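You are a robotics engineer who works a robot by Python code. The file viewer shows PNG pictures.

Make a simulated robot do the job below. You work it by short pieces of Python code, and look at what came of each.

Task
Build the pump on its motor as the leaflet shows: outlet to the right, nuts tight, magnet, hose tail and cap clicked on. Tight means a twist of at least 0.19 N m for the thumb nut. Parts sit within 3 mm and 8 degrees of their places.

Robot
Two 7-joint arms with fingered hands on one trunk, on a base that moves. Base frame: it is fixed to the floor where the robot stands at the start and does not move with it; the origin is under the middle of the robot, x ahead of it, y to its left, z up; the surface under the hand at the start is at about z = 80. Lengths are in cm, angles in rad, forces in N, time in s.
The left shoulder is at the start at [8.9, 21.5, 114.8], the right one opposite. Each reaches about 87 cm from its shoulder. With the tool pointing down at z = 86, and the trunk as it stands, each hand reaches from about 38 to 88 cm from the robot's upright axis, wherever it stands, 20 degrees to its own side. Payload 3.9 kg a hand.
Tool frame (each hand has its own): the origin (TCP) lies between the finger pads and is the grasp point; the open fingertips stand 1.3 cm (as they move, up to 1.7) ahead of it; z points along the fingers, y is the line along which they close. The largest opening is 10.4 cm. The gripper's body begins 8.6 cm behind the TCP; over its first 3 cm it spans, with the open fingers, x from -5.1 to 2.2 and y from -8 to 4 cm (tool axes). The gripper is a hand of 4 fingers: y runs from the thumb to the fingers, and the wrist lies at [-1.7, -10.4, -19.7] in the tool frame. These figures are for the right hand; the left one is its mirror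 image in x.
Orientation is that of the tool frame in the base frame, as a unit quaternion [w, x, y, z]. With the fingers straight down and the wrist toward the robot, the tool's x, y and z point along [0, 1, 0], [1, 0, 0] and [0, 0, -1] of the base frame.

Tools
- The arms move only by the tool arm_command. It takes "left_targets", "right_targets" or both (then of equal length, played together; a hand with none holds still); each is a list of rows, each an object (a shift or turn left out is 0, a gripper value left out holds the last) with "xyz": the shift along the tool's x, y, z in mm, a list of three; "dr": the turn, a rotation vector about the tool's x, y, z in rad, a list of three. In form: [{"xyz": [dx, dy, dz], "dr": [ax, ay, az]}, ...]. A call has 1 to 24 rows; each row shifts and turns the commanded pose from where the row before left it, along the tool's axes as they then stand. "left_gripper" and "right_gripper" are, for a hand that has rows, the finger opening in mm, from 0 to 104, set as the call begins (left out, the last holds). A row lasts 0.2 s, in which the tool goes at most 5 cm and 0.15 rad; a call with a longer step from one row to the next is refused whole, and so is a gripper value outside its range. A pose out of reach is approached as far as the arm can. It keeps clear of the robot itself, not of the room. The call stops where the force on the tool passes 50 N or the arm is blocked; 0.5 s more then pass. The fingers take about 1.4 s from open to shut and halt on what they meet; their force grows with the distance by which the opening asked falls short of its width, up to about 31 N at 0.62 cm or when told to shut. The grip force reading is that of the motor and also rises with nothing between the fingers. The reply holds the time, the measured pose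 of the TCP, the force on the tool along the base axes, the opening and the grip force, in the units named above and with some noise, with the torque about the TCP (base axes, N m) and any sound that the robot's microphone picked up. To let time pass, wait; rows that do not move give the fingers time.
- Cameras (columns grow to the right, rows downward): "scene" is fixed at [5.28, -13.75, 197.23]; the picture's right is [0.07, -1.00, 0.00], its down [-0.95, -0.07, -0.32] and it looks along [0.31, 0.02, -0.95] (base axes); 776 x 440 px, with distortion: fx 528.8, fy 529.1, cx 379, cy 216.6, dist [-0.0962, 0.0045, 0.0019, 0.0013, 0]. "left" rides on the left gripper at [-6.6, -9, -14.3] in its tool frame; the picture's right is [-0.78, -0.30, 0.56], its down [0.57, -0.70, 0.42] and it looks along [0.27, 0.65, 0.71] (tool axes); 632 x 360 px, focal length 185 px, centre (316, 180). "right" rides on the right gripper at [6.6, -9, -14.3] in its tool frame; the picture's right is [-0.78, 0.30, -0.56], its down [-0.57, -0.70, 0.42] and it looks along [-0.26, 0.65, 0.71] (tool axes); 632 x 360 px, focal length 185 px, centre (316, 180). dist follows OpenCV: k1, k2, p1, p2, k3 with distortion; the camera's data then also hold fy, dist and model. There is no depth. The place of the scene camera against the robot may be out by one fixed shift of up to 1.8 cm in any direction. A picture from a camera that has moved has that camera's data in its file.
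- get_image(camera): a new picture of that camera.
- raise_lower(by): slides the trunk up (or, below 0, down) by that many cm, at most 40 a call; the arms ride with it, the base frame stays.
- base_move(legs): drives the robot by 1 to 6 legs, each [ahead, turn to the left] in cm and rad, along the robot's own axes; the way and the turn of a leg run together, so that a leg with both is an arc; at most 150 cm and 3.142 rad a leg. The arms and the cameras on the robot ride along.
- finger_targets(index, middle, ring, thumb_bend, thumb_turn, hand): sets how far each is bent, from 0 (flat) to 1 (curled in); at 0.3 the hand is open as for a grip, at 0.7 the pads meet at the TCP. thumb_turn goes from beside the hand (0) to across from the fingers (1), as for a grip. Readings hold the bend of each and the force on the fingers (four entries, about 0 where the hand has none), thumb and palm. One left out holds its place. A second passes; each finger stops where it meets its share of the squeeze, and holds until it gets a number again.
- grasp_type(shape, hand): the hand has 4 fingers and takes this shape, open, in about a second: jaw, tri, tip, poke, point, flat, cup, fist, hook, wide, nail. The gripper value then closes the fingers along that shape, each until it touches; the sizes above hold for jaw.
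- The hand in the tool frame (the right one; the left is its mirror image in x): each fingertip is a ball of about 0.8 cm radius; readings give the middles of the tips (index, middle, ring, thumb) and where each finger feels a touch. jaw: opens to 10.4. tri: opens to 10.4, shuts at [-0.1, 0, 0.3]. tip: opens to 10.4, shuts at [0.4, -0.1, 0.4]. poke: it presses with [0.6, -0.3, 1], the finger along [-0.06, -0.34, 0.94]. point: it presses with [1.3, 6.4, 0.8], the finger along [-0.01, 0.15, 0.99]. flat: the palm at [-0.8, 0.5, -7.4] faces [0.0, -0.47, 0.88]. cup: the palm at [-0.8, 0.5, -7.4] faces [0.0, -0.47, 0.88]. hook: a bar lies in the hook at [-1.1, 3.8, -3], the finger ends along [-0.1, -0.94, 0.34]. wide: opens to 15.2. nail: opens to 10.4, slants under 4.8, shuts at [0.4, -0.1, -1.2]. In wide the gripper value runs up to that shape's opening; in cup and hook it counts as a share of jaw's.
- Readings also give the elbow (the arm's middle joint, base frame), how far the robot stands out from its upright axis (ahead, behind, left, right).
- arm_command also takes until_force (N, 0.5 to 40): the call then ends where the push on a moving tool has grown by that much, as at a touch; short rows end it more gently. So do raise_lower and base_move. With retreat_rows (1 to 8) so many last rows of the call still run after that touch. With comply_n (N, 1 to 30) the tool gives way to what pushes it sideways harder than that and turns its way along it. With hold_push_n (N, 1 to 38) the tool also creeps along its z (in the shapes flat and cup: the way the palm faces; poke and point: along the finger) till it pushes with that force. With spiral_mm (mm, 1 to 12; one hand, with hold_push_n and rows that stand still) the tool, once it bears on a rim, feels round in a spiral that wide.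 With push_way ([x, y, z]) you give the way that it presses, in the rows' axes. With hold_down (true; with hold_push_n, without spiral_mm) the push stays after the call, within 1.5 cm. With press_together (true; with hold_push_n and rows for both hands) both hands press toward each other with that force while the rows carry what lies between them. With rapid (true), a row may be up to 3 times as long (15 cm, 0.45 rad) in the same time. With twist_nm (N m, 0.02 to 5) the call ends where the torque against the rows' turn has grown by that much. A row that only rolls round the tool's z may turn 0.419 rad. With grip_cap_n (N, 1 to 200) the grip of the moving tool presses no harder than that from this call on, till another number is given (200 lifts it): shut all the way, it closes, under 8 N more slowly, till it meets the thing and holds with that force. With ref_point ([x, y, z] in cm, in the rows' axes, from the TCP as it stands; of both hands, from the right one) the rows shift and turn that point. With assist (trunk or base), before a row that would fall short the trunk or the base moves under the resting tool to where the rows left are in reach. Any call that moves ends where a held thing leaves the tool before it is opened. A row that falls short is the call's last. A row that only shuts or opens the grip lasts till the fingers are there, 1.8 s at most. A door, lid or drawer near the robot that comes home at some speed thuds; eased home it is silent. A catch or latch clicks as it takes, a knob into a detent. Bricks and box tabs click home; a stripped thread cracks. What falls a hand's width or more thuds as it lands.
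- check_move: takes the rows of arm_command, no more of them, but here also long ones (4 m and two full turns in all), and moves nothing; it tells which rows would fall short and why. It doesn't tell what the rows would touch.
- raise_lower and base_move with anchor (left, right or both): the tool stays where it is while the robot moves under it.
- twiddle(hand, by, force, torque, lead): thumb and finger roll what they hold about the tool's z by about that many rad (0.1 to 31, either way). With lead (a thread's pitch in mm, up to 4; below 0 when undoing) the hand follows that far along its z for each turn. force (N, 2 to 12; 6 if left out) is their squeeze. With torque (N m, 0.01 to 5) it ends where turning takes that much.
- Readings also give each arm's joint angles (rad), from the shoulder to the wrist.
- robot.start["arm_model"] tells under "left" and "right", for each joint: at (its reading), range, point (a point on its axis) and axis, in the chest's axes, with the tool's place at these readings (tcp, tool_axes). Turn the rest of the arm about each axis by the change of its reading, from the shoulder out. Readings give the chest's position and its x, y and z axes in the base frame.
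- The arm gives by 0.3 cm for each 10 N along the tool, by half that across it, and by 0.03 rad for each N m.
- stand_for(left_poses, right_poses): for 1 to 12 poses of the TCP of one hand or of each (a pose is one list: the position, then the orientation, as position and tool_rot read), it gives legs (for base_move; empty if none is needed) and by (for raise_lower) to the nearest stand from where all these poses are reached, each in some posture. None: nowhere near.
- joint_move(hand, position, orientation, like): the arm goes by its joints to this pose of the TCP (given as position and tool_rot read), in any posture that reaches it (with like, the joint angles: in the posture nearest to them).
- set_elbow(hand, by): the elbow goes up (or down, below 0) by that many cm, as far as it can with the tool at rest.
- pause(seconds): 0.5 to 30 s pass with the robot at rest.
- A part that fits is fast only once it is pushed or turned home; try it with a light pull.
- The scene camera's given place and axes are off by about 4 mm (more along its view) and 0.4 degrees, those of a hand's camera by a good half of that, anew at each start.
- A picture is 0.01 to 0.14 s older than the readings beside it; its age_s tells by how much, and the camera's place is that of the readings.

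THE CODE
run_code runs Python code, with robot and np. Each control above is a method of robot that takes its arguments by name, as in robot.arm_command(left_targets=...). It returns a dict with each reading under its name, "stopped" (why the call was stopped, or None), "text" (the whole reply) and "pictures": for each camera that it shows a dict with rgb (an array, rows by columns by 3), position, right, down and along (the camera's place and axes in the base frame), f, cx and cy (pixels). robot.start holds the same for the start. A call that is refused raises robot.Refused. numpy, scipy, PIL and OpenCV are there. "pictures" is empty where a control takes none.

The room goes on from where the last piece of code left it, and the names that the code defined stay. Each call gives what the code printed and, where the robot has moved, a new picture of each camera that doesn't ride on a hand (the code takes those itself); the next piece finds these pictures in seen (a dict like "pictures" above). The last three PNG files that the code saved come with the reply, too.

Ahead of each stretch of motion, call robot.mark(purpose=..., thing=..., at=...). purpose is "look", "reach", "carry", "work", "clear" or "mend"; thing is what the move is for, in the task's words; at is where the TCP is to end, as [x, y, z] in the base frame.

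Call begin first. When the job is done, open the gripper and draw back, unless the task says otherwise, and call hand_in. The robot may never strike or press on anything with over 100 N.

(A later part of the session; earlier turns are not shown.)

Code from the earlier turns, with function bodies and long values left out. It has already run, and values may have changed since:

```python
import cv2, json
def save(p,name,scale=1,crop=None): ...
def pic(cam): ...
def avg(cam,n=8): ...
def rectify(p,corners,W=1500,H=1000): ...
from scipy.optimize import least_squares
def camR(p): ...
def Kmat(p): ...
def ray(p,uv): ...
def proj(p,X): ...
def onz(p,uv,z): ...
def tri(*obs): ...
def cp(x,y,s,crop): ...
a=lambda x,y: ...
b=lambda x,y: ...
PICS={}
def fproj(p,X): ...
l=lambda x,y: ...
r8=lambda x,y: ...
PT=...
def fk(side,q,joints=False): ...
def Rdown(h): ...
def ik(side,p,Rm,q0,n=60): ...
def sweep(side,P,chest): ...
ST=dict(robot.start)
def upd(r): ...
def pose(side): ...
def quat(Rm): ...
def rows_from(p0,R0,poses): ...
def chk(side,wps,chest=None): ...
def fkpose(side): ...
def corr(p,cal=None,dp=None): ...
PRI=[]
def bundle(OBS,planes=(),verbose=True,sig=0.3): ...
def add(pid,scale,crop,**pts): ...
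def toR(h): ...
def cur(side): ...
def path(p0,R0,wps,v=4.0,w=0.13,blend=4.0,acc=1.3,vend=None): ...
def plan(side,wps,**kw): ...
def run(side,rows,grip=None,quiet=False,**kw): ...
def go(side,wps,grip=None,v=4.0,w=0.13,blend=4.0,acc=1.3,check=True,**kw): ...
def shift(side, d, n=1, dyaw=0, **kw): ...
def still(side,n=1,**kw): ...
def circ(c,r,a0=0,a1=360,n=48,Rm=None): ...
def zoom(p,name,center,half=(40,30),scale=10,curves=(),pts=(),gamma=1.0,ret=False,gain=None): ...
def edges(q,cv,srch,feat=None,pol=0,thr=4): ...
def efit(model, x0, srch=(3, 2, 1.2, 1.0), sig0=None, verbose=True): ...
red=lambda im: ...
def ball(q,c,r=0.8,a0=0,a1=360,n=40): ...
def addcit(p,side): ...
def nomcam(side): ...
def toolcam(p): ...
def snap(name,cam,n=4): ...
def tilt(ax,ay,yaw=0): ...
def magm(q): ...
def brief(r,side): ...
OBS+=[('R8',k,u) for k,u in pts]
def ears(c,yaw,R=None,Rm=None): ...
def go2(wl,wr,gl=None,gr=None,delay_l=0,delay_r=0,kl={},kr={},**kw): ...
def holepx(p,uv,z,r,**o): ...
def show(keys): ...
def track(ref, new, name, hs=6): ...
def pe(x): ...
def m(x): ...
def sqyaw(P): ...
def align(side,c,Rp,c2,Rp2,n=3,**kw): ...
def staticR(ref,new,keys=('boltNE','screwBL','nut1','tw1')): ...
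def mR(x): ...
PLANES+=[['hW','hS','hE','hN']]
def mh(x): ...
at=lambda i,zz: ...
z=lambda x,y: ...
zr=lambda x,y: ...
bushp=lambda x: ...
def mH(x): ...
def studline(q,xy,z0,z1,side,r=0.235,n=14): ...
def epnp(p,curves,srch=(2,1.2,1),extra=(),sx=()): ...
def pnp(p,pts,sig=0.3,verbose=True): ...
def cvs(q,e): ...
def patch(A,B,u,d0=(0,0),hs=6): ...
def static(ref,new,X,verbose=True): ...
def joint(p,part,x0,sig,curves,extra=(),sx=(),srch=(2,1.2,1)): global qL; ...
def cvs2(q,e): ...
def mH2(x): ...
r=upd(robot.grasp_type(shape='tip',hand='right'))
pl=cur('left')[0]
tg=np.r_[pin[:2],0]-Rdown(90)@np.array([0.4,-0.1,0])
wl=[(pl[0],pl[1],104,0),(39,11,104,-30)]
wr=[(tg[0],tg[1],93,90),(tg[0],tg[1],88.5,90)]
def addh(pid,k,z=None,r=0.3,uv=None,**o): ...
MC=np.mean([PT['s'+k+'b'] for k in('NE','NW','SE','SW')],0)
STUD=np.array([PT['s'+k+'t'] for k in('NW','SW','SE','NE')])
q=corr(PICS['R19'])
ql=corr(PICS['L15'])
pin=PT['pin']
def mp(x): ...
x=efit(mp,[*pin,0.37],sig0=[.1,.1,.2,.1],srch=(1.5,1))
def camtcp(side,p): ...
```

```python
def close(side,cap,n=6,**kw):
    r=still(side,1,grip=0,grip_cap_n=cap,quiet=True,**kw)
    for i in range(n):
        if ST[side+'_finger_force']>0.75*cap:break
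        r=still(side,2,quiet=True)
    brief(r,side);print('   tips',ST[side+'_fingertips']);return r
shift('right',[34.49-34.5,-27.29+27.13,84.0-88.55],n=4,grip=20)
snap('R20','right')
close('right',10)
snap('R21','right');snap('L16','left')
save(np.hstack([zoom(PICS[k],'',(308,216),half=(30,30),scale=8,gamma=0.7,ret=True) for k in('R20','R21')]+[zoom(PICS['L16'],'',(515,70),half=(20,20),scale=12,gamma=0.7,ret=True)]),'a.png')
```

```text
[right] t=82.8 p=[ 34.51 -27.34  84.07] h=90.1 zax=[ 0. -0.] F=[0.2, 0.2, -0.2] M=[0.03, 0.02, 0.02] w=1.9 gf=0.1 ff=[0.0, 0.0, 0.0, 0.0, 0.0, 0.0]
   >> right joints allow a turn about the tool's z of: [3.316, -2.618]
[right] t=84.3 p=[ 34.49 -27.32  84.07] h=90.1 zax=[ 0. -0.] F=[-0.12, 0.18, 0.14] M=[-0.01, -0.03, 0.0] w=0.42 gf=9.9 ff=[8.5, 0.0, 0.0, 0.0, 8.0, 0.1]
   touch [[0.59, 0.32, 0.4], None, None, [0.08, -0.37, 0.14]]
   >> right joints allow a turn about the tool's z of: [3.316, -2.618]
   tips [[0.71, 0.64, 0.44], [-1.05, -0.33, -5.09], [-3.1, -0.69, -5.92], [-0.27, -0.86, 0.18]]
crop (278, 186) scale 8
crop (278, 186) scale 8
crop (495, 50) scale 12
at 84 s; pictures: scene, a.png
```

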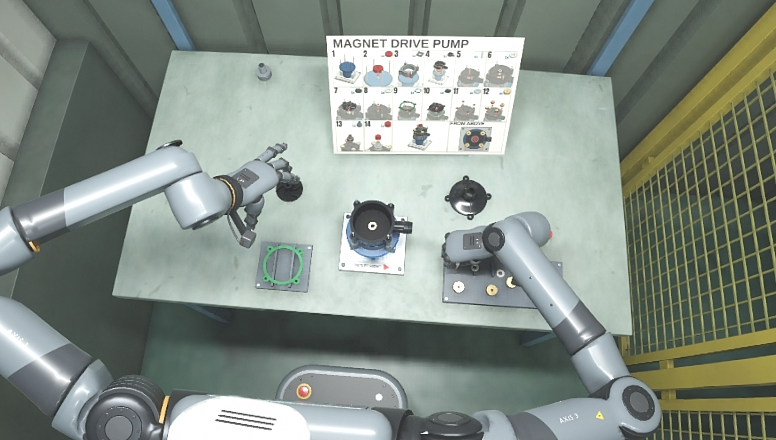

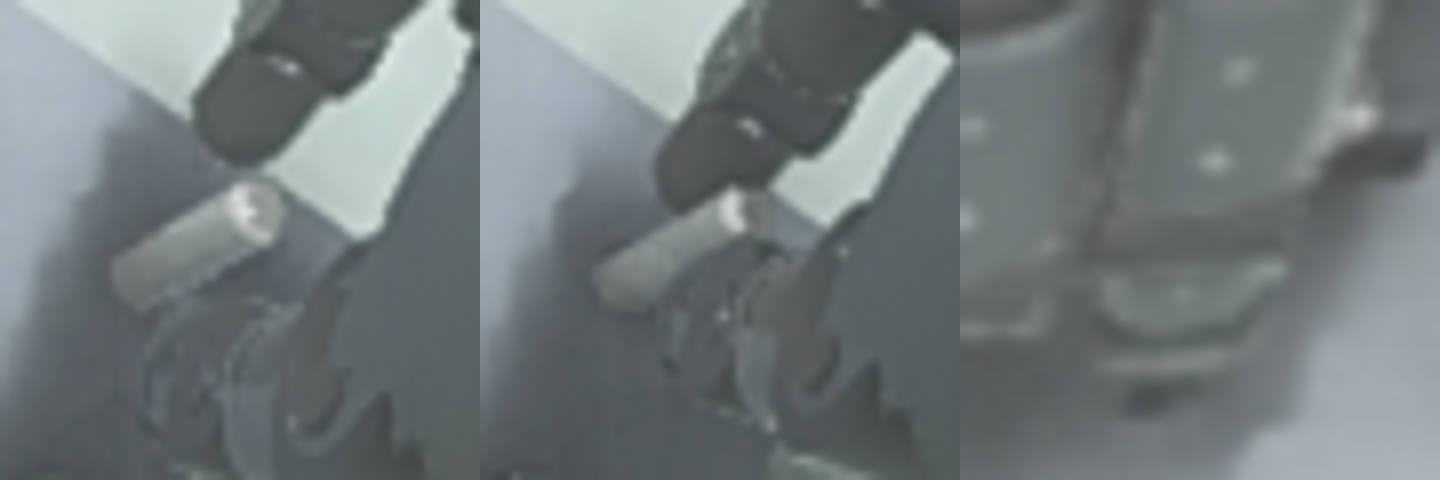

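```python
B2=PT['bush2'];p0,R0=cur('right');tg=np.r_[B2[:2],0]-Rdown(90)@np.array([0.35,-0.03,0])
robot.mark(purpose='carry',thing='shaft',at=[tg[0],tg[1],96.4])
go('right',[(p0[0],p0[1],92,90),(36,-20,104,90),(tg[0],tg[1],105,90),(tg[0],tg[1],99.3,90)],blend=3,v=3.5,acc=0.9)
snap('R22','right');snap('L17','left');snap('S10','scene')
save(np.hstack([zoom(PICS['R22'],'',(300,216),half=(45,45),scale=6,gamma=0.6,ret=True),zoom(PICS['L17'],'',(432,105),half=(30,30),scale=9,gamma=0.6,ret=True),zoom(PICS['S10'],'',(372,220),half=(18,22),scale=12,gamma=0.6,ret=True)[:528].repeat(1,0)[np.linspace(0,527,540).astype(int)]]),'a.png')
```

```text
[right] t=87.5 p=[39.21 -8.18 99.3 ] h=90.1 zax=[-0.    -0.001] F=[-0.8, -0.2, 0.5] M=[-0.01, -0.01, -0.02] w=0.29 gf=10.0 ff=[9.4, 0.0, 0.0, 0.1, 9.4, 0.0]
   touch [[0.55, 0.21, 0.37], None, None, [0.23, -0.54, 0.31]]
   >> right joints allow a turn about the tool's z of: [2.967, -2.793]
crop (255, 171) scale 6
crop (402, 75) scale 9
crop (354, 198) scale 12
at 88 s; pictures: scene, a.png
```

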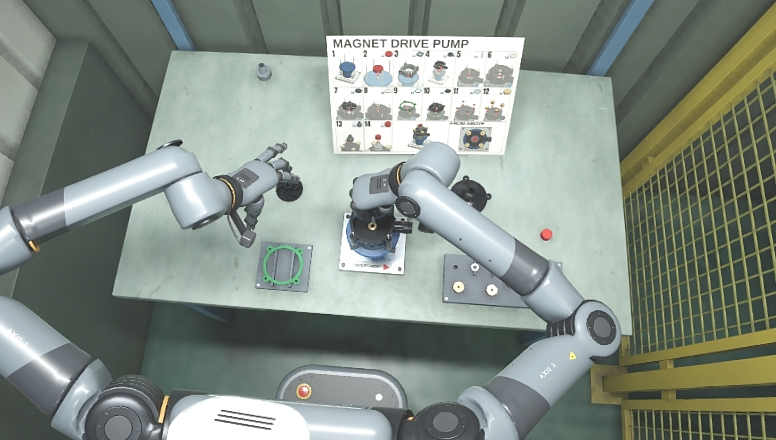

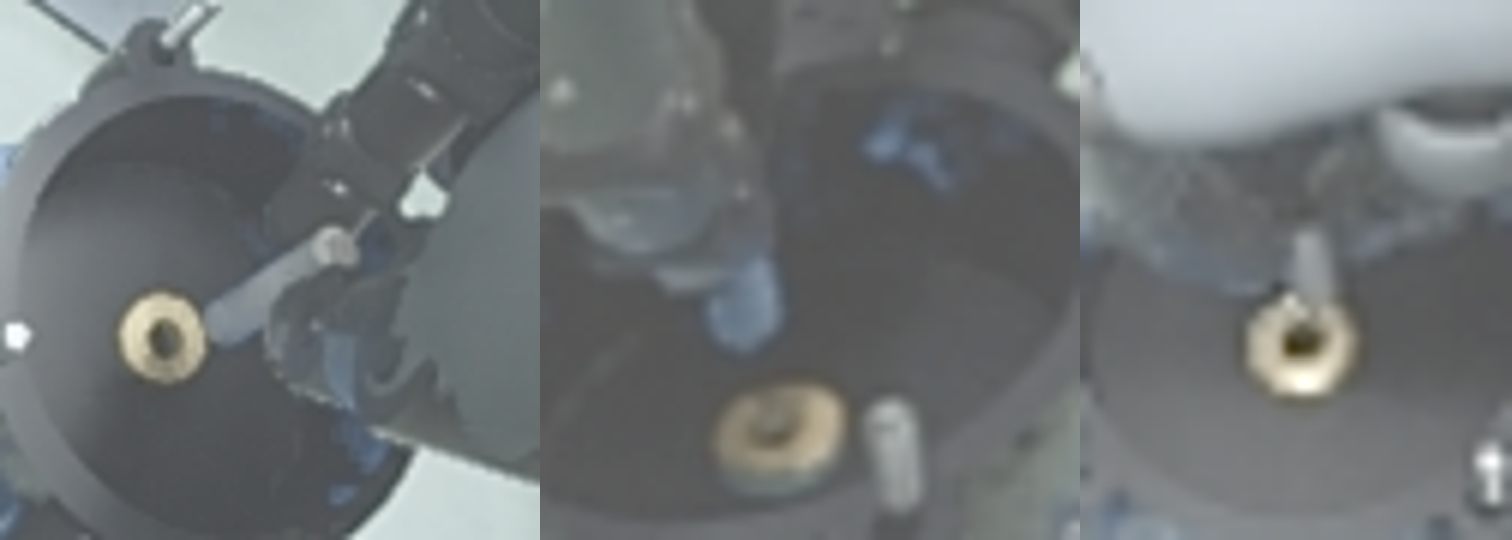

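```python
LK=['boltSW','boltSE','boltNW','gNE','gNW','gSE','gSW','gscrewNE','gscrewSW','leafBL','leafBR','screwBL',[70,-8,92],[73,-15,97],[70,-25,92],[66,-5,86],'nut1']
def cyl(q,T,B,r,side,t0=0,t1=1,n=14):
    T=np.array(T);B=np.array(B);a=(B-T)/np.linalg.norm(B-T);v=(T+B)/2-q['position'];o=np.cross(a,v);o*=side*r/np.linalg.norm(o)
    return T+o+np.outer(np.linspace(t0,t1,n),B-T)
def endarc(q,T,B,r,half=60,n=12):  # outer silhouette arc at end B
    T=np.array(T);B=np.array(B);a=(B-T)/np.linalg.norm(B-T);v=B-q['position'];e=v-a*(v@a);e*=-np.sign(v@a)/np.linalg.norm(e);f=np.cross(a,e)
    t=np.radians(np.linspace(-half,half,n));return B+r*(np.outer(np.cos(t),e)+np.outer(np.sin(t),f))
qL=static('L15','L17',LK);qS=corr(PICS['S10'])
def cvb(q,e): return [(circ(PT['bush2'],e[0],n=32),{}),(studline(q,STUD[1],97,98.3,1),{}),(studline(q,STUD[1],97,98.3,-1),{}),(circ([*PT['bush2'][:2],e[1]],3.97,90,200,n=30),{'thr':2})]
qR,cv0=epnp(PICS['R22'],cvb,extra=[0.93,96.3],sx=[.05,.15])
zr=lambda x,y:cp(x,y,6,(255,171));zl=lambda x,y:cp(x-540,y,9,(402,75));zs=lambda x,y:cp(x-1080,y*528/540,12,(354,198))
Tt=onz(qR,zr(337,246),99.55);Bb,e=tri((qR,zr(228,325)),(qL,zl(742,325)));print(Tt,Bb,e)
def mP(x):
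    T,B,r=x[:3],x[3:6],x[6];o={'thr':2}
    return [(qR,cyl(qR,T,B,r,1,0.1,0.95),o),(qR,cyl(qR,T,B,r,-1,0.1,0.95),o),(qR,endarc(qR,T,B,r),o),(qR,circ(T,r*0.95,n=20),o),(qL,cyl(qL,T,B,r,1,0.85,0.98,6),o),(qL,cyl(qL,T,B,r,-1,0.85,0.98,6),o),(qL,endarc(qL,T,B,r),o),(qS,cyl(qS,T,B,r,1,0.3,0.7,6),o),(qS,cyl(qS,T,B,r,-1,0.3,0.7,6),o)]
x=efit(mP,[*Tt,*Bb,0.39],sig0=[.3,.3,.1,.3,.3,.3,.03],srch=(1.5,1));XP=x;cv=mP(x)
save(np.hstack([zoom(PICS['R22'],'',(295,216),half=(30,30),scale=10,gamma=0.6,ret=True,curves=[k[1] for k in cv[:4]]+cv0),zoom(qL,'',(428,112),half=(20,20),scale=15,gamma=0.6,ret=True,curves=[k[1] for k in cv[4:7]]+[cv0[0]])]),'a.png');print(PT['bush2'])
```

```text
static n 13 [0.019 0.009 0.001] [ 0.085  0.432 -0.181]
fit [ 0.072 -0.038  0.004 -0.002 -0.     0.002  0.88  96.444] sd [0.058 0.09  0.055 0.004 0.002 0.004 0.008 0.034] med px 0.1 n [32, 14, 11, 30]
[38.869 -8.203 99.55 ] [39.027 -8.42  95.62 ] [0.038 0.038]
fit [38.972 -8.136 99.343 38.942 -8.474 95.592  0.417] sd [0.046 0.068 0.104 0.012 0.017 0.025 0.007] med px 0.14 n [7, 14, 10, 17, 6, 6, 12, 6, 1]
crop (265, 186) scale 10
crop (408, 92) scale 15
[38.7   -8.261 93.404]
at 88 s; pictures: a.png
```

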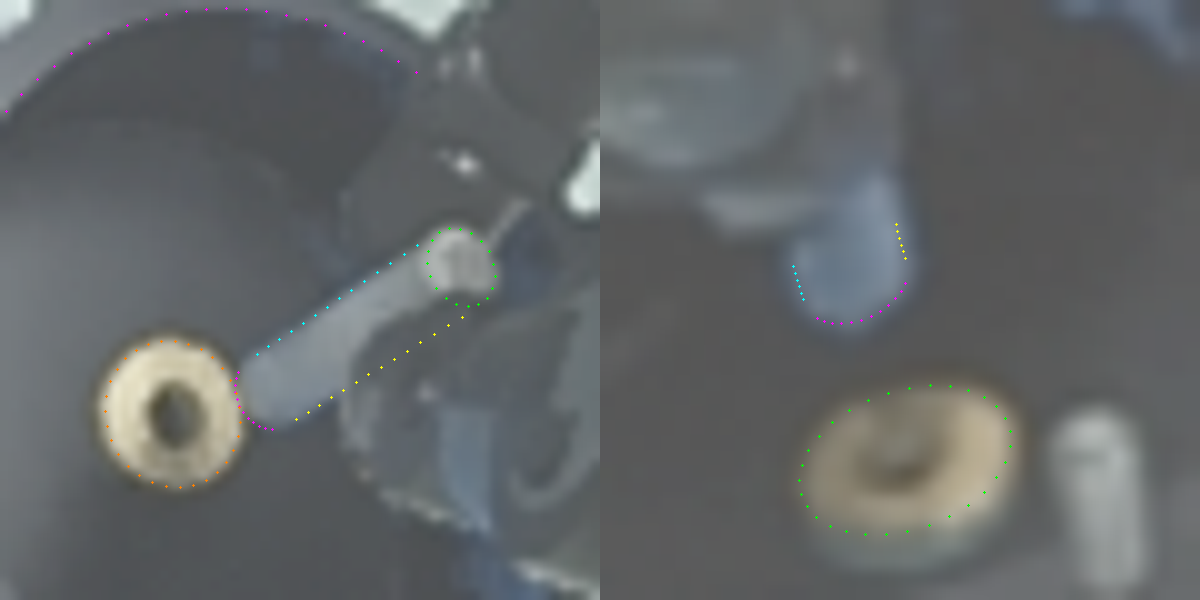

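```python
def Raxis(a):
    a=np.array(a,float)/np.linalg.norm(a);v=np.cross([0,0,1.],a);s=np.linalg.norm(v)
    return cv2.Rodrigues(v/s*np.arcsin(s))[0] if s>1e-9 else np.eye(3)
Tm=np.array([38.91,-8.18,99.48]);Bm=XP[3:6];B2=PT['bush2']
align('right',Bm,Raxis(Tm-Bm),[B2[0],B2[1],B2[2]+0.4],np.eye(3),n=3)
snap('R23','right');snap('L18','left');snap('S11','scene')
qL=static('L15','L18',LK);qS=corr(PICS['S11'])
def cvb(q,e): return [(circ(PT['bush2'],e[0],100,290,n=24),{}),(studline(q,STUD[1],97,98.3,1),{}),(studline(q,STUD[1],97,98.3,-1),{}),(circ([*PT['bush2'][:2],e[1]],3.97,90,200,n=30),{'thr':2})]
qR,cv0=epnp(PICS['R23'],cvb,extra=[0.89,96.42],sx=[.01,.03])
Bb=np.r_[B2[:2],B2[2]+0.4];x=[*(Bb+[0,0,3.9]),*Bb,0.41];cv=mP(np.array(x))
save(np.hstack([zoom(PICS['R23'],'',(298,216),half=(30,30),scale=10,gamma=0.6,ret=True,curves=[k[1] for k in cv[:4]]+cv0),zoom(qL,'',(428,116),half=(20,20),scale=15,gamma=0.6,ret=True,curves=[k[1] for k in cv[4:7]]+[cv0[0]]),zoom(PICS['S11'],'',(372,222),half=(8,15),scale=20,gamma=0.6,ret=True,curves=[k[1] for k in cv[7:]])]),'a.png')
```

```text
[right] t=88.5 p=[39.04 -8.3  97.51] h=89.7 zax=[-0.007  0.075] F=[-0.6, 0.2, 1.0] M=[0.0, -0.01, 0.01] w=0.29 gf=9.6 ff=[9.2, 0.0, 0.0, 0.1, 9.3, 0.0]
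   touch [[0.5, 0.2, 0.4], None, None, [0.27, -0.53, 0.31]]
   >> right joints allow a turn about the tool's z of: [2.967, -2.793]
static n 13 [-0.001  0.005 -0.01 ] [ 0.09  -0.254  0.12 ]
fit [ 0.017 -0.193 -0.073 -0.    -0.     0.     0.87  96.412] sd [0.04  0.045 0.078 0.002 0.002 0.002 0.012 0.026] med px 0.13 n [23, 14, 12, 29]
crop (268, 186) scale 10
crop (408, 96) scale 15
crop (364, 207) scale 20
at 88 s; pictures: scene, a.png
```

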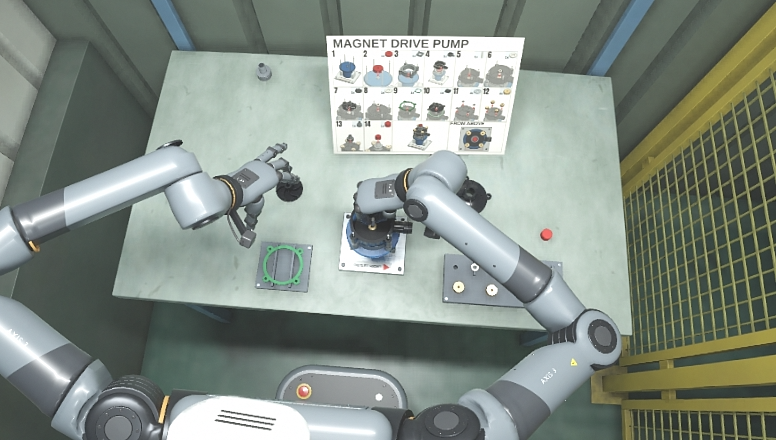

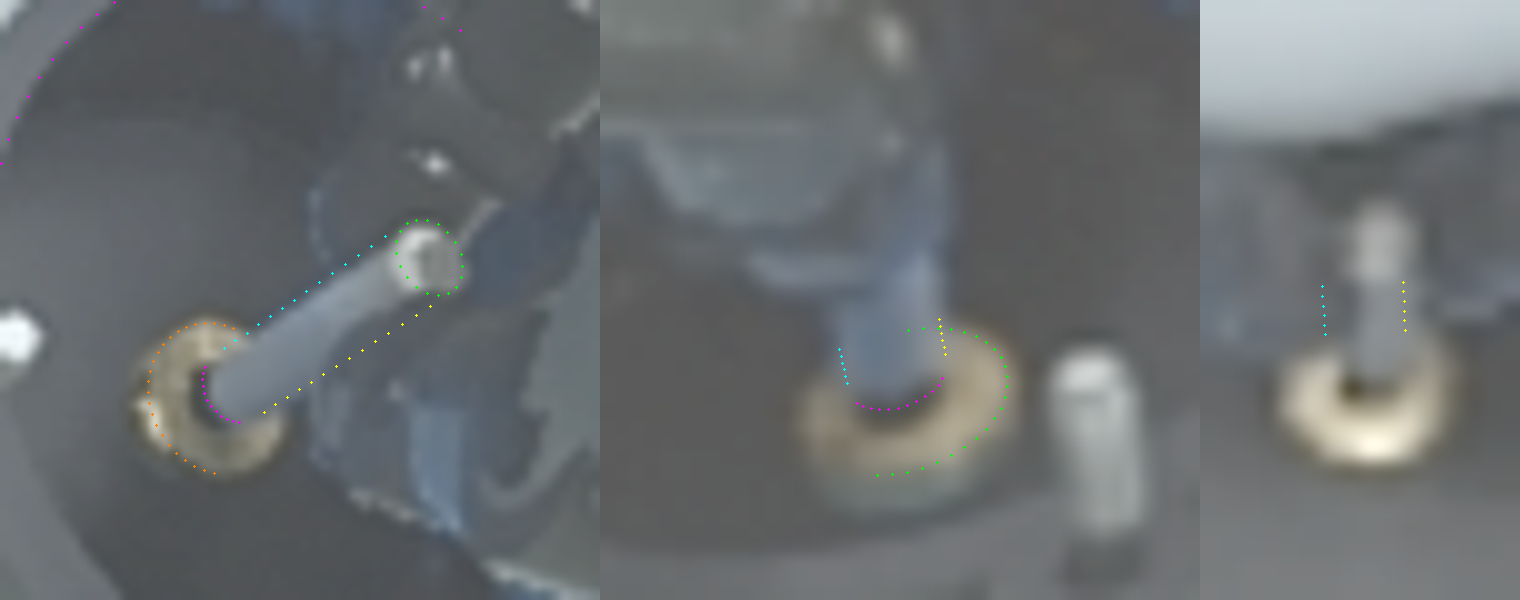

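```python
xb=efit(lambda x:[(qS,circ([x[0],x[1],B2[2]],x[2],70,290,24),{})],[B2[0],B2[1],0.9],sig0=[.3,.3,.03],srch=(1.5,1))
def mP(x):
    T,B,r=x[:3],x[3:6],x[6];o={'thr':2}
    return [(qR,cyl(qR,T,B,r,1,0.7,0.98),o),(qR,cyl(qR,T,B,r,-1,0.1,0.95),o),(qR,endarc(qR,T,B,r),o),(qR,circ(T,r*0.95,n=20),o),(qL,cyl(qL,T,B,r,1,0.6,0.85,8),o),(qL,cyl(qL,T,B,r,-1,0.8,0.98,6),o),(qL,endarc(qL,T,B,r),o),(qS,cyl(qS,T,B,r,1,0.0,0.4,6),o),(qS,cyl(qS,T,B,r,-1,0.0,0.7,6),o)]
x=efit(mP,[*(Bb+[0.05,-0.12,3.9]),*(Bb+[0.05,-0.1,0]),0.39],sig0=[.3,.3,.1,.3,.3,.2,.03],srch=(1.5,1));XP=x;cv=mP(x)
save(np.hstack([zoom(PICS['R23'],'',(298,216),half=(25,25),scale=10,gamma=0.6,ret=True,curves=[k[1] for k in cv[:4]]),zoom(qL,'',(428,116),half=(16,25),scale=10,gamma=0.6,ret=True,curves=[k[1] for k in cv[4:7]]),zoom(PICS['S11'],'',(372,222),half=(8,10),scale=25,gamma=0.6,ret=True,curves=[k[1] for k in cv[7:]]+[circ(B2,0.9)])]),'a.png')
```

```text
fit [38.595 -8.262  0.789] sd [0.036 0.02  0.026] med px 0.07 n [24]
fit [38.712 -8.374 97.753 38.737 -8.325 93.913  0.408] sd [0.029 0.042 0.059 0.012 0.013 0.023 0.007] med px 0.14 n [12, 14, 12, 18, 7, 6, 11, 6, 0]
crop (273, 191) scale 10
crop (412, 91) scale 10
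crop (364, 212) scale 25
at 88 s; pictures: a.png
```

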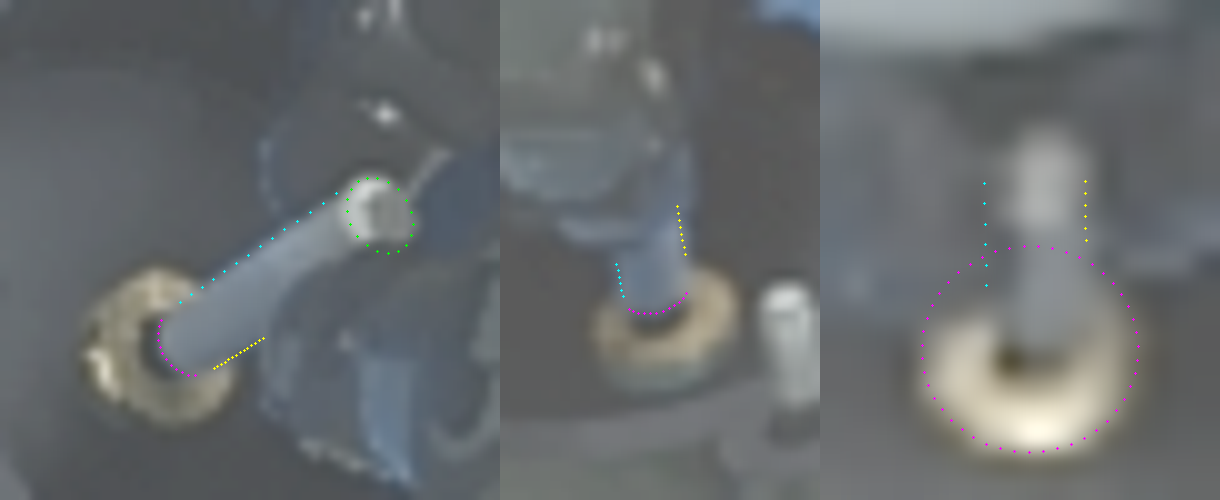

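```python
p0,R0=cur('right');p1=p0+[-0.03,0.08,-0.15]
ps=[(p1-[0,0,d],R0) for d in np.arange(0,1.7,0.18)]
r=run('right',rows_from(p0,R0,ps),until_force=3)
snap('R24','right');snap('L19','left')
save(np.hstack([zoom(PICS['R24'],'',(298,216),half=(25,25),scale=10,gamma=0.6,ret=True),zoom(PICS['L19'],'',(428,116),half=(20,25),scale=10,gamma=0.6,ret=True)]),'a.png')
```

```text
[right] t=90.6 p=[38.85 -8.11 96.56] h=89.8 zax=[-0.007  0.074] F=[-0.2, -0.1, 0.4] M=[0.0, 0.0, 0.02] w=0.29 gf=10.4 ff=[10.1, 0.0, 0.0, 0.0, 10.3, 0.0]
   touch [[0.51, 0.27, 0.37], None, None, [0.14, -0.41, 0.3]]
   >> right joints allow a turn about the tool's z of: [2.967, -2.793] | stopped in row 8 (right hand): the force on the tool changed by as much as was asked; the commanded pose now lies on the row's line, as far along as the tool got
crop (273, 191) scale 10
crop (408, 91) scale 10
at 91 s; pictures: scene, a.png
```

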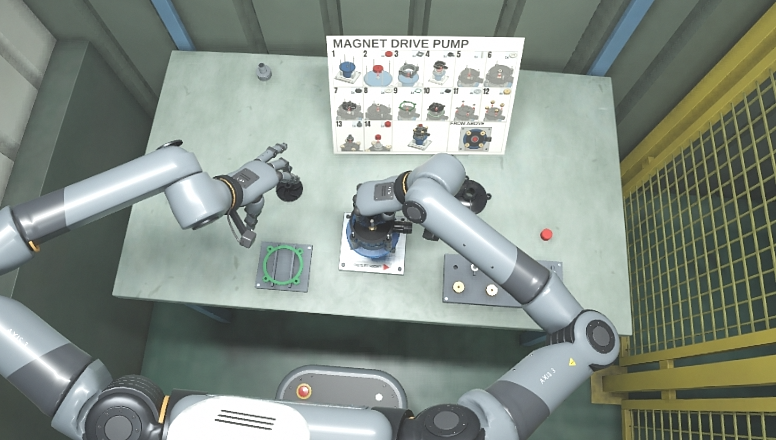

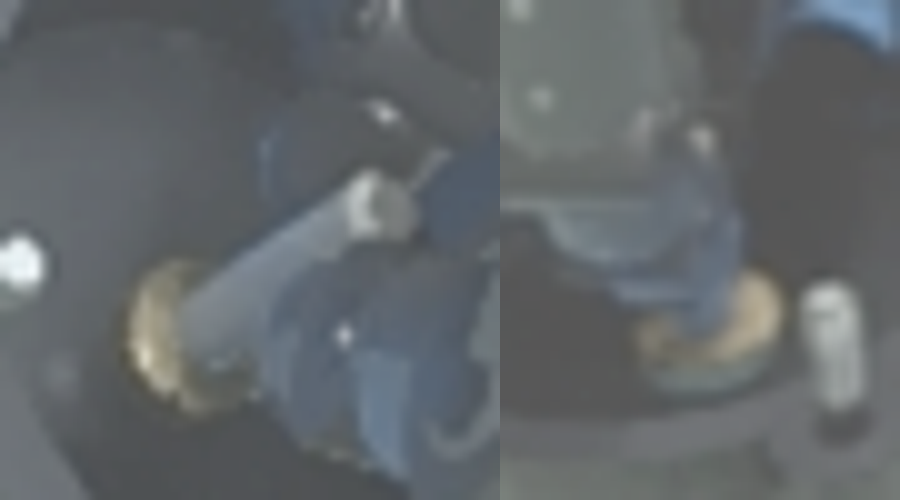

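```python
robot.mark(purpose='work',thing='shaft',at=[38.9,-8.15,96.3])
r=shift('right',[0,0,-0.6],n=3,until_force=7)
snap('R25','right');snap('L20','left')
qR,cv0=epnp(PICS['R25'],lambda q,e:cvb(q,e)[1:],extra=[0.89,96.42],sx=[.01,.03])
print(onz(qR,cp(381,205,10,(273,191)),96.7))
save(np.hstack([zoom(PICS['R25'],'',(298,216),half=(25,25),scale=10,gamma=0.6,ret=True,curves=[circ([B2[0],B2[1],96.7],0.39,n=20),circ(B2,0.9)]),zoom(PICS['L20'],'',(428,116),half=(20,25),scale=10,gamma=0.6,ret=True)]),'a.png')
```

```text
[right] t=91.9 p=[38.87 -8.06 96.54] h=89.8 zax=[-0.006  0.074] F=[0.3, -1.0, 3.0] M=[0.0, 0.01, 0.03] w=0.29 gf=9.7 ff=[10.6, 0.0, 0.0, 0.1, 10.9, 0.0]
   touch [[0.51, 0.31, 0.39], None, None, [0.21, -0.37, 0.26]]
   >> right joints allow a turn about the tool's z of: [2.967, -2.793] | stopped in row 3 (right hand): the force on the tool changed by as much as was asked; the commanded pose now lies on the row's line, as far along as the tool got
fit [ 0.026 -0.063  0.006 -0.001  0.     0.047  0.89  96.414] sd [0.038 0.055 0.059 0.003 0.002 0.005 0.01  0.031] med px 0.17 n [14, 12, 27]
[38.697 -7.985 96.7  ]
crop (273, 191) scale 10
crop (408, 91) scale 10
at 92 s; pictures: scene, a.png
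```

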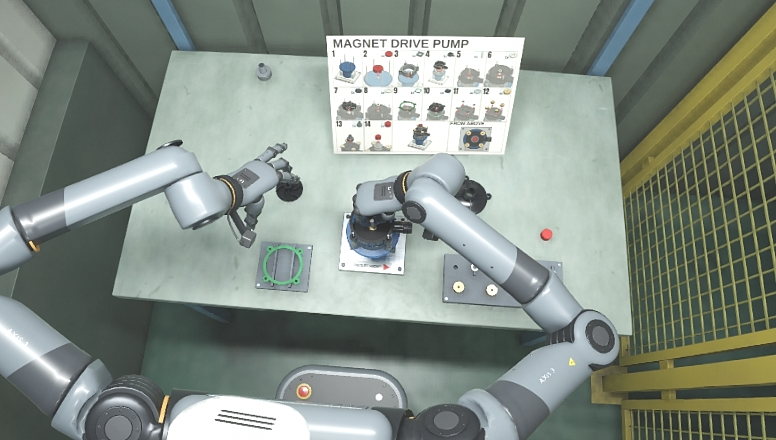

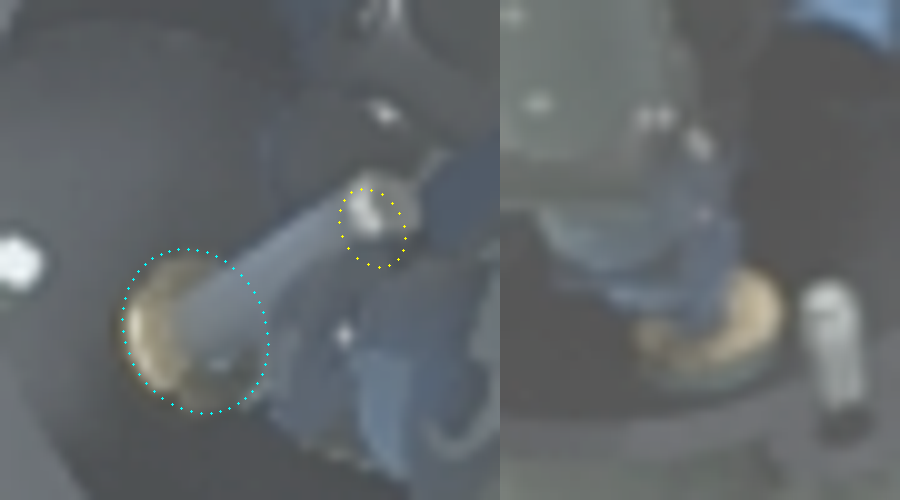

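```python
def efit(model,x0,srch=(3,2,1.2,1.0),sig0=None,verbose=True):
    x=np.array(x0,float);x0=x.copy()
    for sr in srch:
        E=[edges(q,cv,sr,**o) for q,cv,o in model(x)]
        def res(x):
            r=np.concatenate([((fproj(q,cv)-e[0])*e[1]).sum(1)[e[2]]/0.25 for (q,cv,o),e in zip(model(x),E)])
            r=0.6*np.sign(r)*np.sqrt(np.log1p(r*r))
            return r if sig0 is None else np.r_[r,(x-x0)/np.array(sig0)]
        s=least_squares(res,x,x_scale=np.minimum(np.array(sig0),0.05) if sig0 is not None else 0.05);x=s.x
    if verbose:
        sd=np.sqrt(np.diag(np.linalg.pinv(s.jac.T@s.jac)));print('fit',x,'sd',sd,'med px',(np.median(np.abs(s.fun))*0.25/0.6).round(2),'n',[int(e[2].sum()) for e in E])
    return x
robot.mark(purpose='clear',thing='shaft',at=[38.9,-8.1,102])
r=still('right',2,grip=24)
snap('R26','right');snap('L21','left')
save(np.hstack([zoom(PICS['R26'],'',(298,216),half=(25,25),scale=10,gamma=0.6,ret=True,curves=[circ([B2[0],B2[1],96.7],0.39,n=20),circ(B2,0.9)]),zoom(PICS['L21'],'',(428,116),half=(20,25),scale=10,gamma=0.6,ret=True)]),'a.png')
```

```text
[right] t=93.7 p=[38.88 -8.23 96.41] h=89.8 zax=[-0.008  0.073] F=[0.04, -0.15, 0.72] M=[-0.01, 0.01, -0.02] w=2.39 gf=0.1 ff=[0.0, 0.0, 0.1, 0.0, 0.0, 0.1]
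   >> right joints allow a turn about the tool's z of: [2.967, -2.793]
crop (273, 191) scale 10
crop (408, 91) scale 10
at 94 s; pictures: scene, a.png
```

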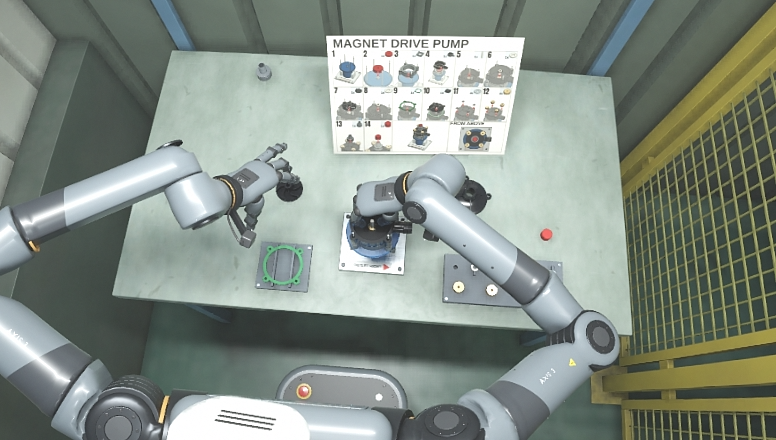

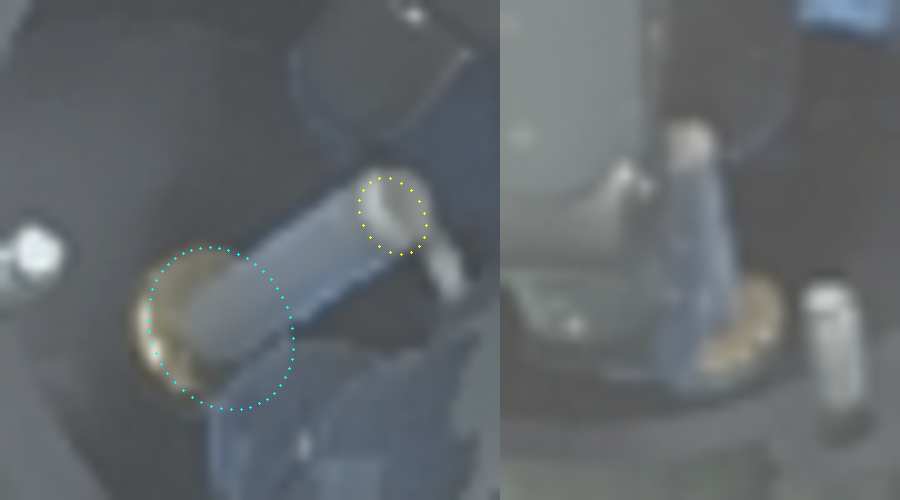

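```python
p0,R0=cur('right');t1=PT['tw1'];hT=80
tg=np.r_[t1[:2],0]-Rdown(hT)@np.array([0.42,-0.05,0])
robot.mark(purpose='reach',thing='thrust washer',at=[tg[0],tg[1],82.8])
go('right',[(p0[0],p0[1],103,90),(36,-24,102,85),(tg[0],tg[1],92,hT),(tg[0],tg[1],85.5,hT)],blend=3,grip=30)
print(ST['right_fingertips'])
snap('R27','right');snap('L22','left');snap('S12','scene')
qL=static('L15','L22',LK)
save(np.hstack([zoom(PICS['R27'],'',(290,250),half=(55,65),scale=6,gamma=0.8,ret=True,pts=[PT[k] for k in('nut1','nut2','tw1','tw2')]),zoom(qL,'',(428,110),half=(20,26),scale=15,gamma=0.7,ret=True,curves=[circ([B2[0],B2[1],96.7],0.39,n=20),circ(B2,0.9)])]),'a.png')
```

```text
[right] t=96.8 p=[ 34.41 -31.56  85.35] h=80.2 zax=[-0.002  0.004] F=[0.4, 0.1, 0.2] M=[0.01, -0.02, -0.01] w=2.88 gf=0.1 ff=[0.1, 0.0, 0.0, 0.1, 0.0, 0.0]
   >> right joints allow a turn about the tool's z of: [0.524, -2.618]
[[0.92, 2.2, 0.4], [-1.17, -0.38, -4.7], [-3.07, -0.74, -5.36], [-0.02, -2.42, 0.34]]
static n 17 [ 0.018 -0.003 -0.022] [ 0.208  0.431 -0.021]
crop (235, 185) scale 6
crop (408, 84) scale 15
at 97 s; pictures: scene, a.png
```

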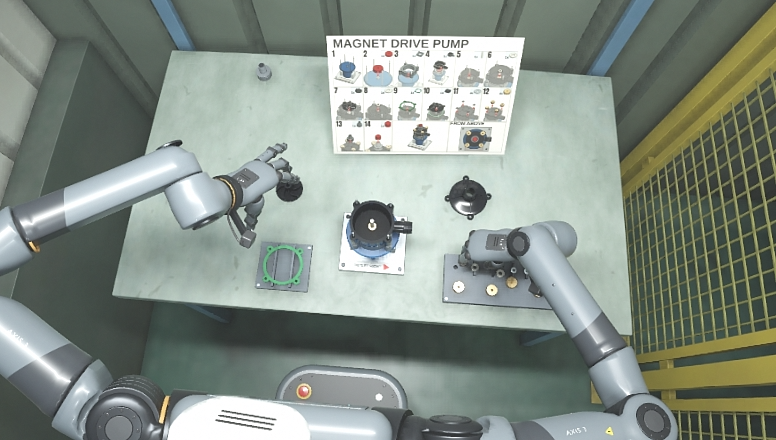

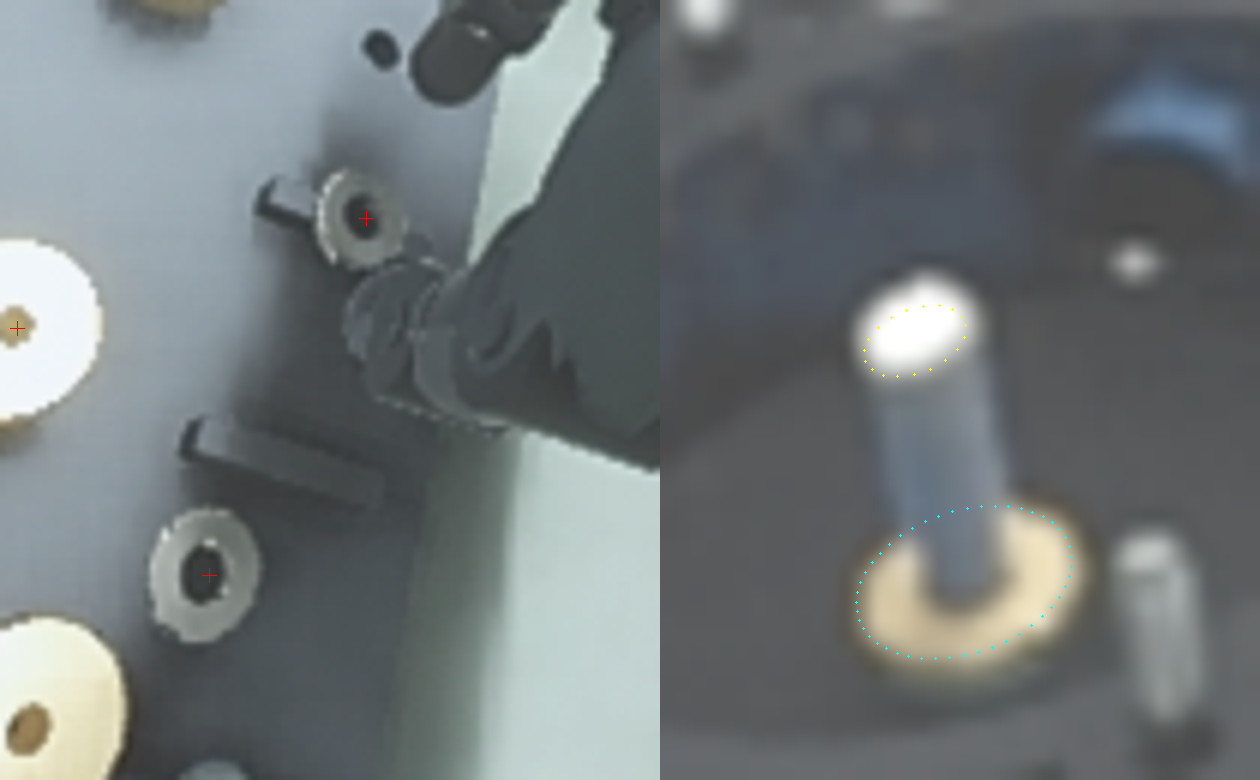

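```python
qS=corr(PICS['S12'])
def blob(p,uv,rad=3,thr=0.5,pol=1):
    g=p['rgb'].astype(float).mean(2)*pol;x0,y0=int(round(uv[0])),int(round(uv[1]));w=g[y0-rad:y0+rad+1,x0-rad:x0+rad+1];w=np.clip(w-(w.min()+thr*(w.max()-w.min())),0,None)
    yy,xx=np.mgrid[-rad:rad+1,-rad:rad+1];return (x0+(w*xx).sum()/w.sum(),y0+(w*yy).sum()/w.sum())
ul=blob(qL,cp(918-660,327,15,(408,84)),6);us=blob(qS,fproj(qS,[B2[0],B2[1],96.8])[0],2,0.6);print(ul,us)
SH,e=tri((qL,ul),(qS,us));print('shaft top',SH,e)
for k,r_ in(('nut2',.24),('nut3',.24),('tw1',.42),('tw2',.42),('nut1',.24),('screwBL',.33)): addh('R27',k,r=r_)
bundle(OBS,PLANES,verbose=False);show(('tw','nut','screw','bush2'));q=corr(PICS['R27'])
x=efit(lambda x:[(q,circ(PT['tw2'],x[0],-60,120),{}),(q,circ(PT['tw2']-[0,0,x[1]],x[0],150,260),{}),(q,circ(PT['tw2'],x[2]),{})],[0.92,0.2,0.42],sig0=[.1,.3,.1],srch=(1.5,1))
def tcpw(side,p):
    q=corr(p,np.zeros(6));t,Rm=nomcam(side);Rt=np.array([q['right'],q['down'],q['along']]).T@Rm;return q['position']-Rt@t,Rt
p0,R0=tcpw('right',PICS['R27']);print(p0,cur('right')[0],R0.T@(PT['tw1']-p0))
save(np.hstack([zoom(PICS['R27'],'',PT['tw1'],half=(20,16),scale=14,gamma=0.7,ret=True),zoom(PICS['R27'],'',PT['tw2'],half=(20,16),scale=14,gamma=0.7,ret=True),zoom(PICS['L15'],'',PT['tw2'],half=(14,16),scale=14,gamma=0.7,ret=True)]),'a.png')
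```

```text
(np.float64(424.61438547486034), np.float64(105.39162011173184)) (np.float64(371.4177151904008), np.float64(220.5910340804933))
shaft top [38.623 -8.227 96.9  ] [0.018 0.018]
nut2 [-0.5 -0.4] 0.26; nut3 [-0.5 -0.3] 0.26; tw1 [-0.4 -0.3] 0.41; tw2 [-1.1 -0.2] 0.38; nut1 [-0.5 -0.3] 0.24; screwBL [ 0.  -0.9] 0.31; nut1 [ 29.29 -27.93  83.  ]; nut2 [ 29.08 -35.27  83.  ]; nut3 [ 31.14 -39.7   83.  ]; nut4 [ 29.5  -45.72  83.  ]; screwBL [ 26.82 -25.44  81.29]; screwTR [ 36.29 -51.04  81.29]; tw1 [ 34.07 -31.48  82.57]; tw2 [ 33.35 -37.42  81.55]; bush2 [38.69 -8.26 93.41]
fit [ 0.908 -0.161  0.381] sd [0.007 0.036 0.007] med px 0.18 n [48, 42, 48]
[ 34.38  -31.547  85.448] [ 34.405 -31.558  85.349] [0.312 0.009 2.878]
crop (275, 205) scale 14
crop (248, 264) scale 14
crop (525, 23) scale 14
at 97 s; pictures: a.png
```

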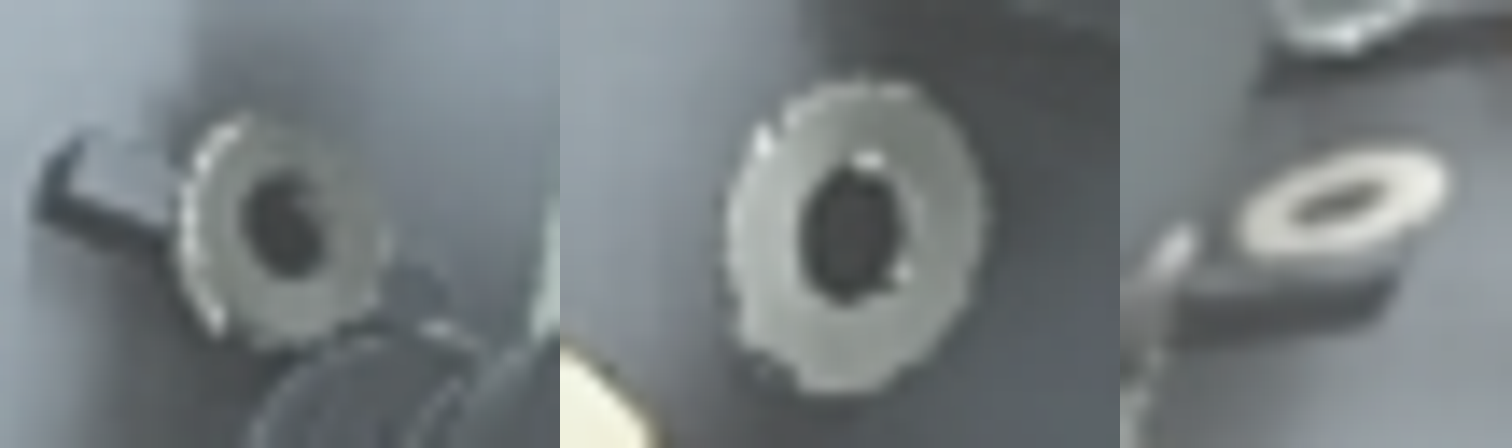

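```python
d=R0@(R0.T@(PT['tw1']-p0)-np.array([0.42,-0.06,0.35]))
shift('right',d,n=3,until_force=3)
snap('R28','right')
close('right',5)
snap('R29','right')
save(np.hstack([zoom(PICS[k],'',(308,216),half=(25,25),scale=12,gamma=0.7,ret=True) for k in('R28','R29')]),'a.png')
```

```text
[right] t=98.1 p=[ 34.52 -31.48  82.9 ] h=80.2 zax=[-0.002  0.004] F=[0.5, -0.8, 0.7] M=[0.01, -0.02, 0.01] w=2.89 gf=0.0 ff=[0.6, 0.0, 0.0, 0.0, 0.1, 0.0]
   touch [[1.36, 2.3, 1.24], None, None, None]
   >> right joints allow a turn about the tool's z of: [0.524, -2.618]
[right] t=99.4 p=[ 34.54 -31.48  82.84] h=80.2 zax=[-0.002  0.003] F=[0.04, 0.3, 1.99] M=[0.01, 0.0, 0.01] w=1.07 gf=5.1 ff=[1.7, 0.0, 0.0, 0.1, 1.4, 0.0]
   touch [[0.64, 0.07, 0.42], None, None, [0.14, -0.47, 0.36]]
   >> right joints allow a turn about the tool's z of: [0.524, -2.618]
   tips [[0.73, 0.71, 0.3], [-1.09, -0.42, -4.95], [-2.99, -0.68, -5.83], [0.14, -1.18, 0.23]]
crop (283, 191) scale 12
crop (283, 191) scale 12
at 100 s; pictures: scene, a.png
```

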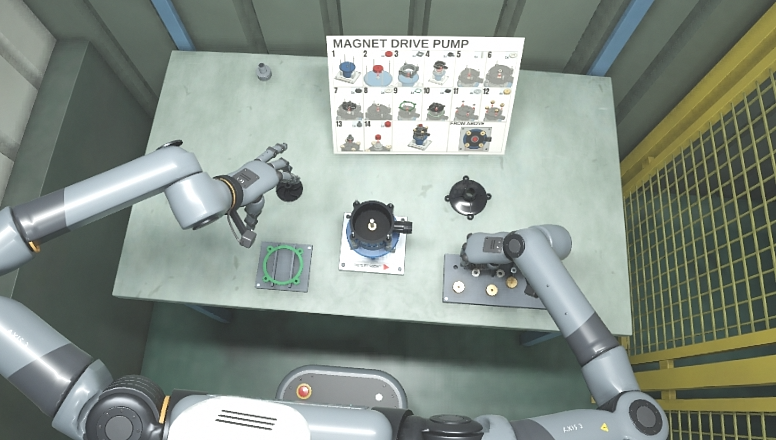

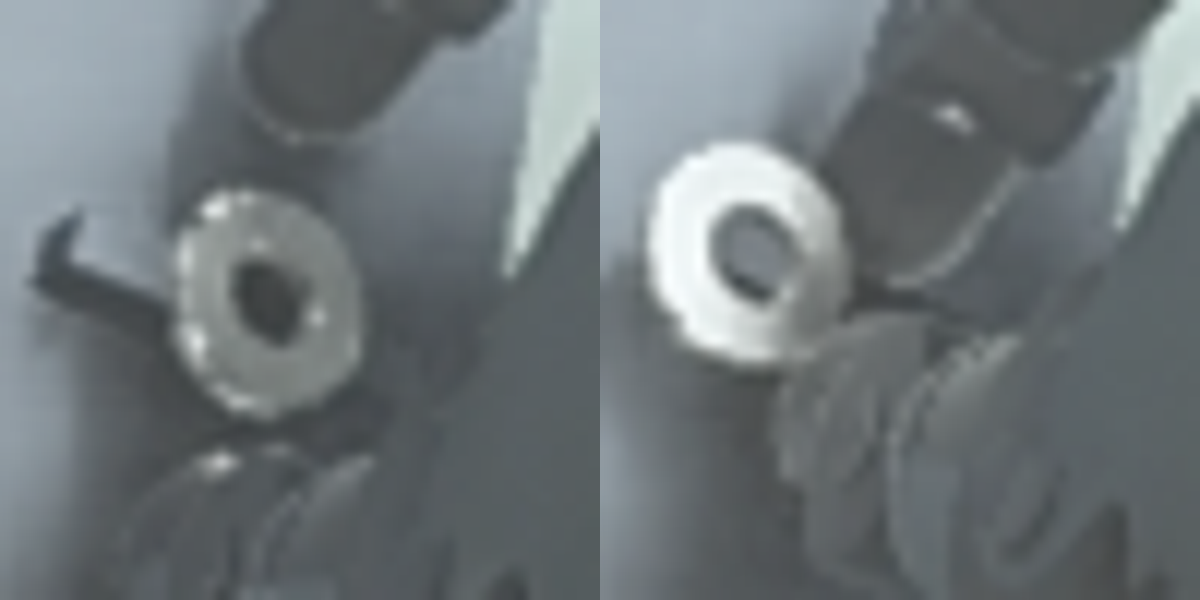

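```python
PRI.append(lambda P:(np.mean([P['s'+k+'t'][2] for k in('NE','NW','SE','SW')])-98.75)/0.02)
bundle(OBS,PLANES);show(('tw','nut','screw','bush2','w','gNE','imp'))
MC=np.mean([PT['s'+k+'b'] for k in('NE','NW','SE','SW')],0);STUD=np.array([PT['s'+k+'t'] for k in('NW','SW','SE','NE')]);ZS=STUD[:,2].mean();B2=PT['bush2'];print(MC,ZS)
snap('L23','left');snap('S13','scene')
for n in('R28','R29'):
    q=toolcam(PICS[n])
q=toolcam(PICS['R28']);print('before',onz(q,cp(268,303,12,(283,191)),0.13))
q=toolcam(PICS['R29']);print('after',onz(q,cp(752-600,252,12,(283,191)),0.13))
tp=PICS['R29']['tips'];tp0=PICS['R28']['tips'];print(tp0)
save(np.hstack([zoom(toolcam(PICS['R28']),'',(308,216),half=(25,30),scale=9,gamma=0.7,ret=True,curves=[ball(q,tp0[0],0.7),ball(q,tp0[3],0.7)]),zoom(q,'',(308,216),half=(25,30),scale=9,gamma=0.7,ret=True,curves=[ball(q,tp[0],0.7),ball(q,tp[3],0.7)]),zoom(PICS['S13'],'',PT['tw1'],half=(15,15),scale=18,gamma=0.7,ret=True)]),'a.png')
```

```text
scene [-1.041 -0.366 -1.052] [-6.801  4.322 -2.477] sd [0.239 0.259 0.131] [2.2   1.915 1.179]
left [ 0.005  0.046 -0.099] [-0.612 -1.954 -1.402] sd [0.073 0.071 0.07 ] [1.75  2.108 1.649]
right [ 0.221  0.165 -0.429] [-0.736 -3.115  0.865] sd [0.056 0.061 0.058] [1.541 1.442 1.423]
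L0:0.08 L10:0.03 L15:0.17 L2:0.15 L5:0.09 R0:0.15 R1:0.22 R10:0.21[sSEt [ 0.2 -0.9]] R19:0.19 R27:0.10 R7:0.16 R8:0.29 S0:0.18[leafBL [ 0.8 -0.6]] S2:0.10 S3:0.19 S6:0.11 S9:0.02
imp [50.87 13.03 82.63]; nut1 [ 29.28 -27.92  83.21]; nut2 [ 29.08 -35.27  83.21]; nut3 [ 31.14 -39.7   83.21]; nut4 [ 29.5  -45.72  83.21]; screwBL [ 26.82 -25.44  81.5 ]; screwTR [ 36.29 -51.04  81.5 ]; tw1 [ 34.07 -31.48  82.78]; tw2 [ 33.35 -37.42  81.76]; w1 [ 34.05 -40.25  82.5 ]; w2 [ 34.05 -43.29  82.5 ]; w3 [ 32.99 -46.25  82.5 ]; w4 [ 34.02 -49.27  82.5 ]; gNE [35.19  8.26 82.02]; bush2 [38.69 -8.26 93.61]
[38.677 -8.318 90.013] 98.74801269147838
before [ 0.487 -0.356  0.13 ]
after [ 1.565 -0.55   0.13 ]
[[ 0.92  2.2   0.4 ]
 [-1.17 -0.38 -4.7 ]
 [-3.07 -0.74 -5.36]
 [-0.02 -2.42  0.34]]
crop (283, 186) scale 9
crop (283, 186) scale 9
crop (459, 252) scale 18
at 100 s; pictures: a.png
```

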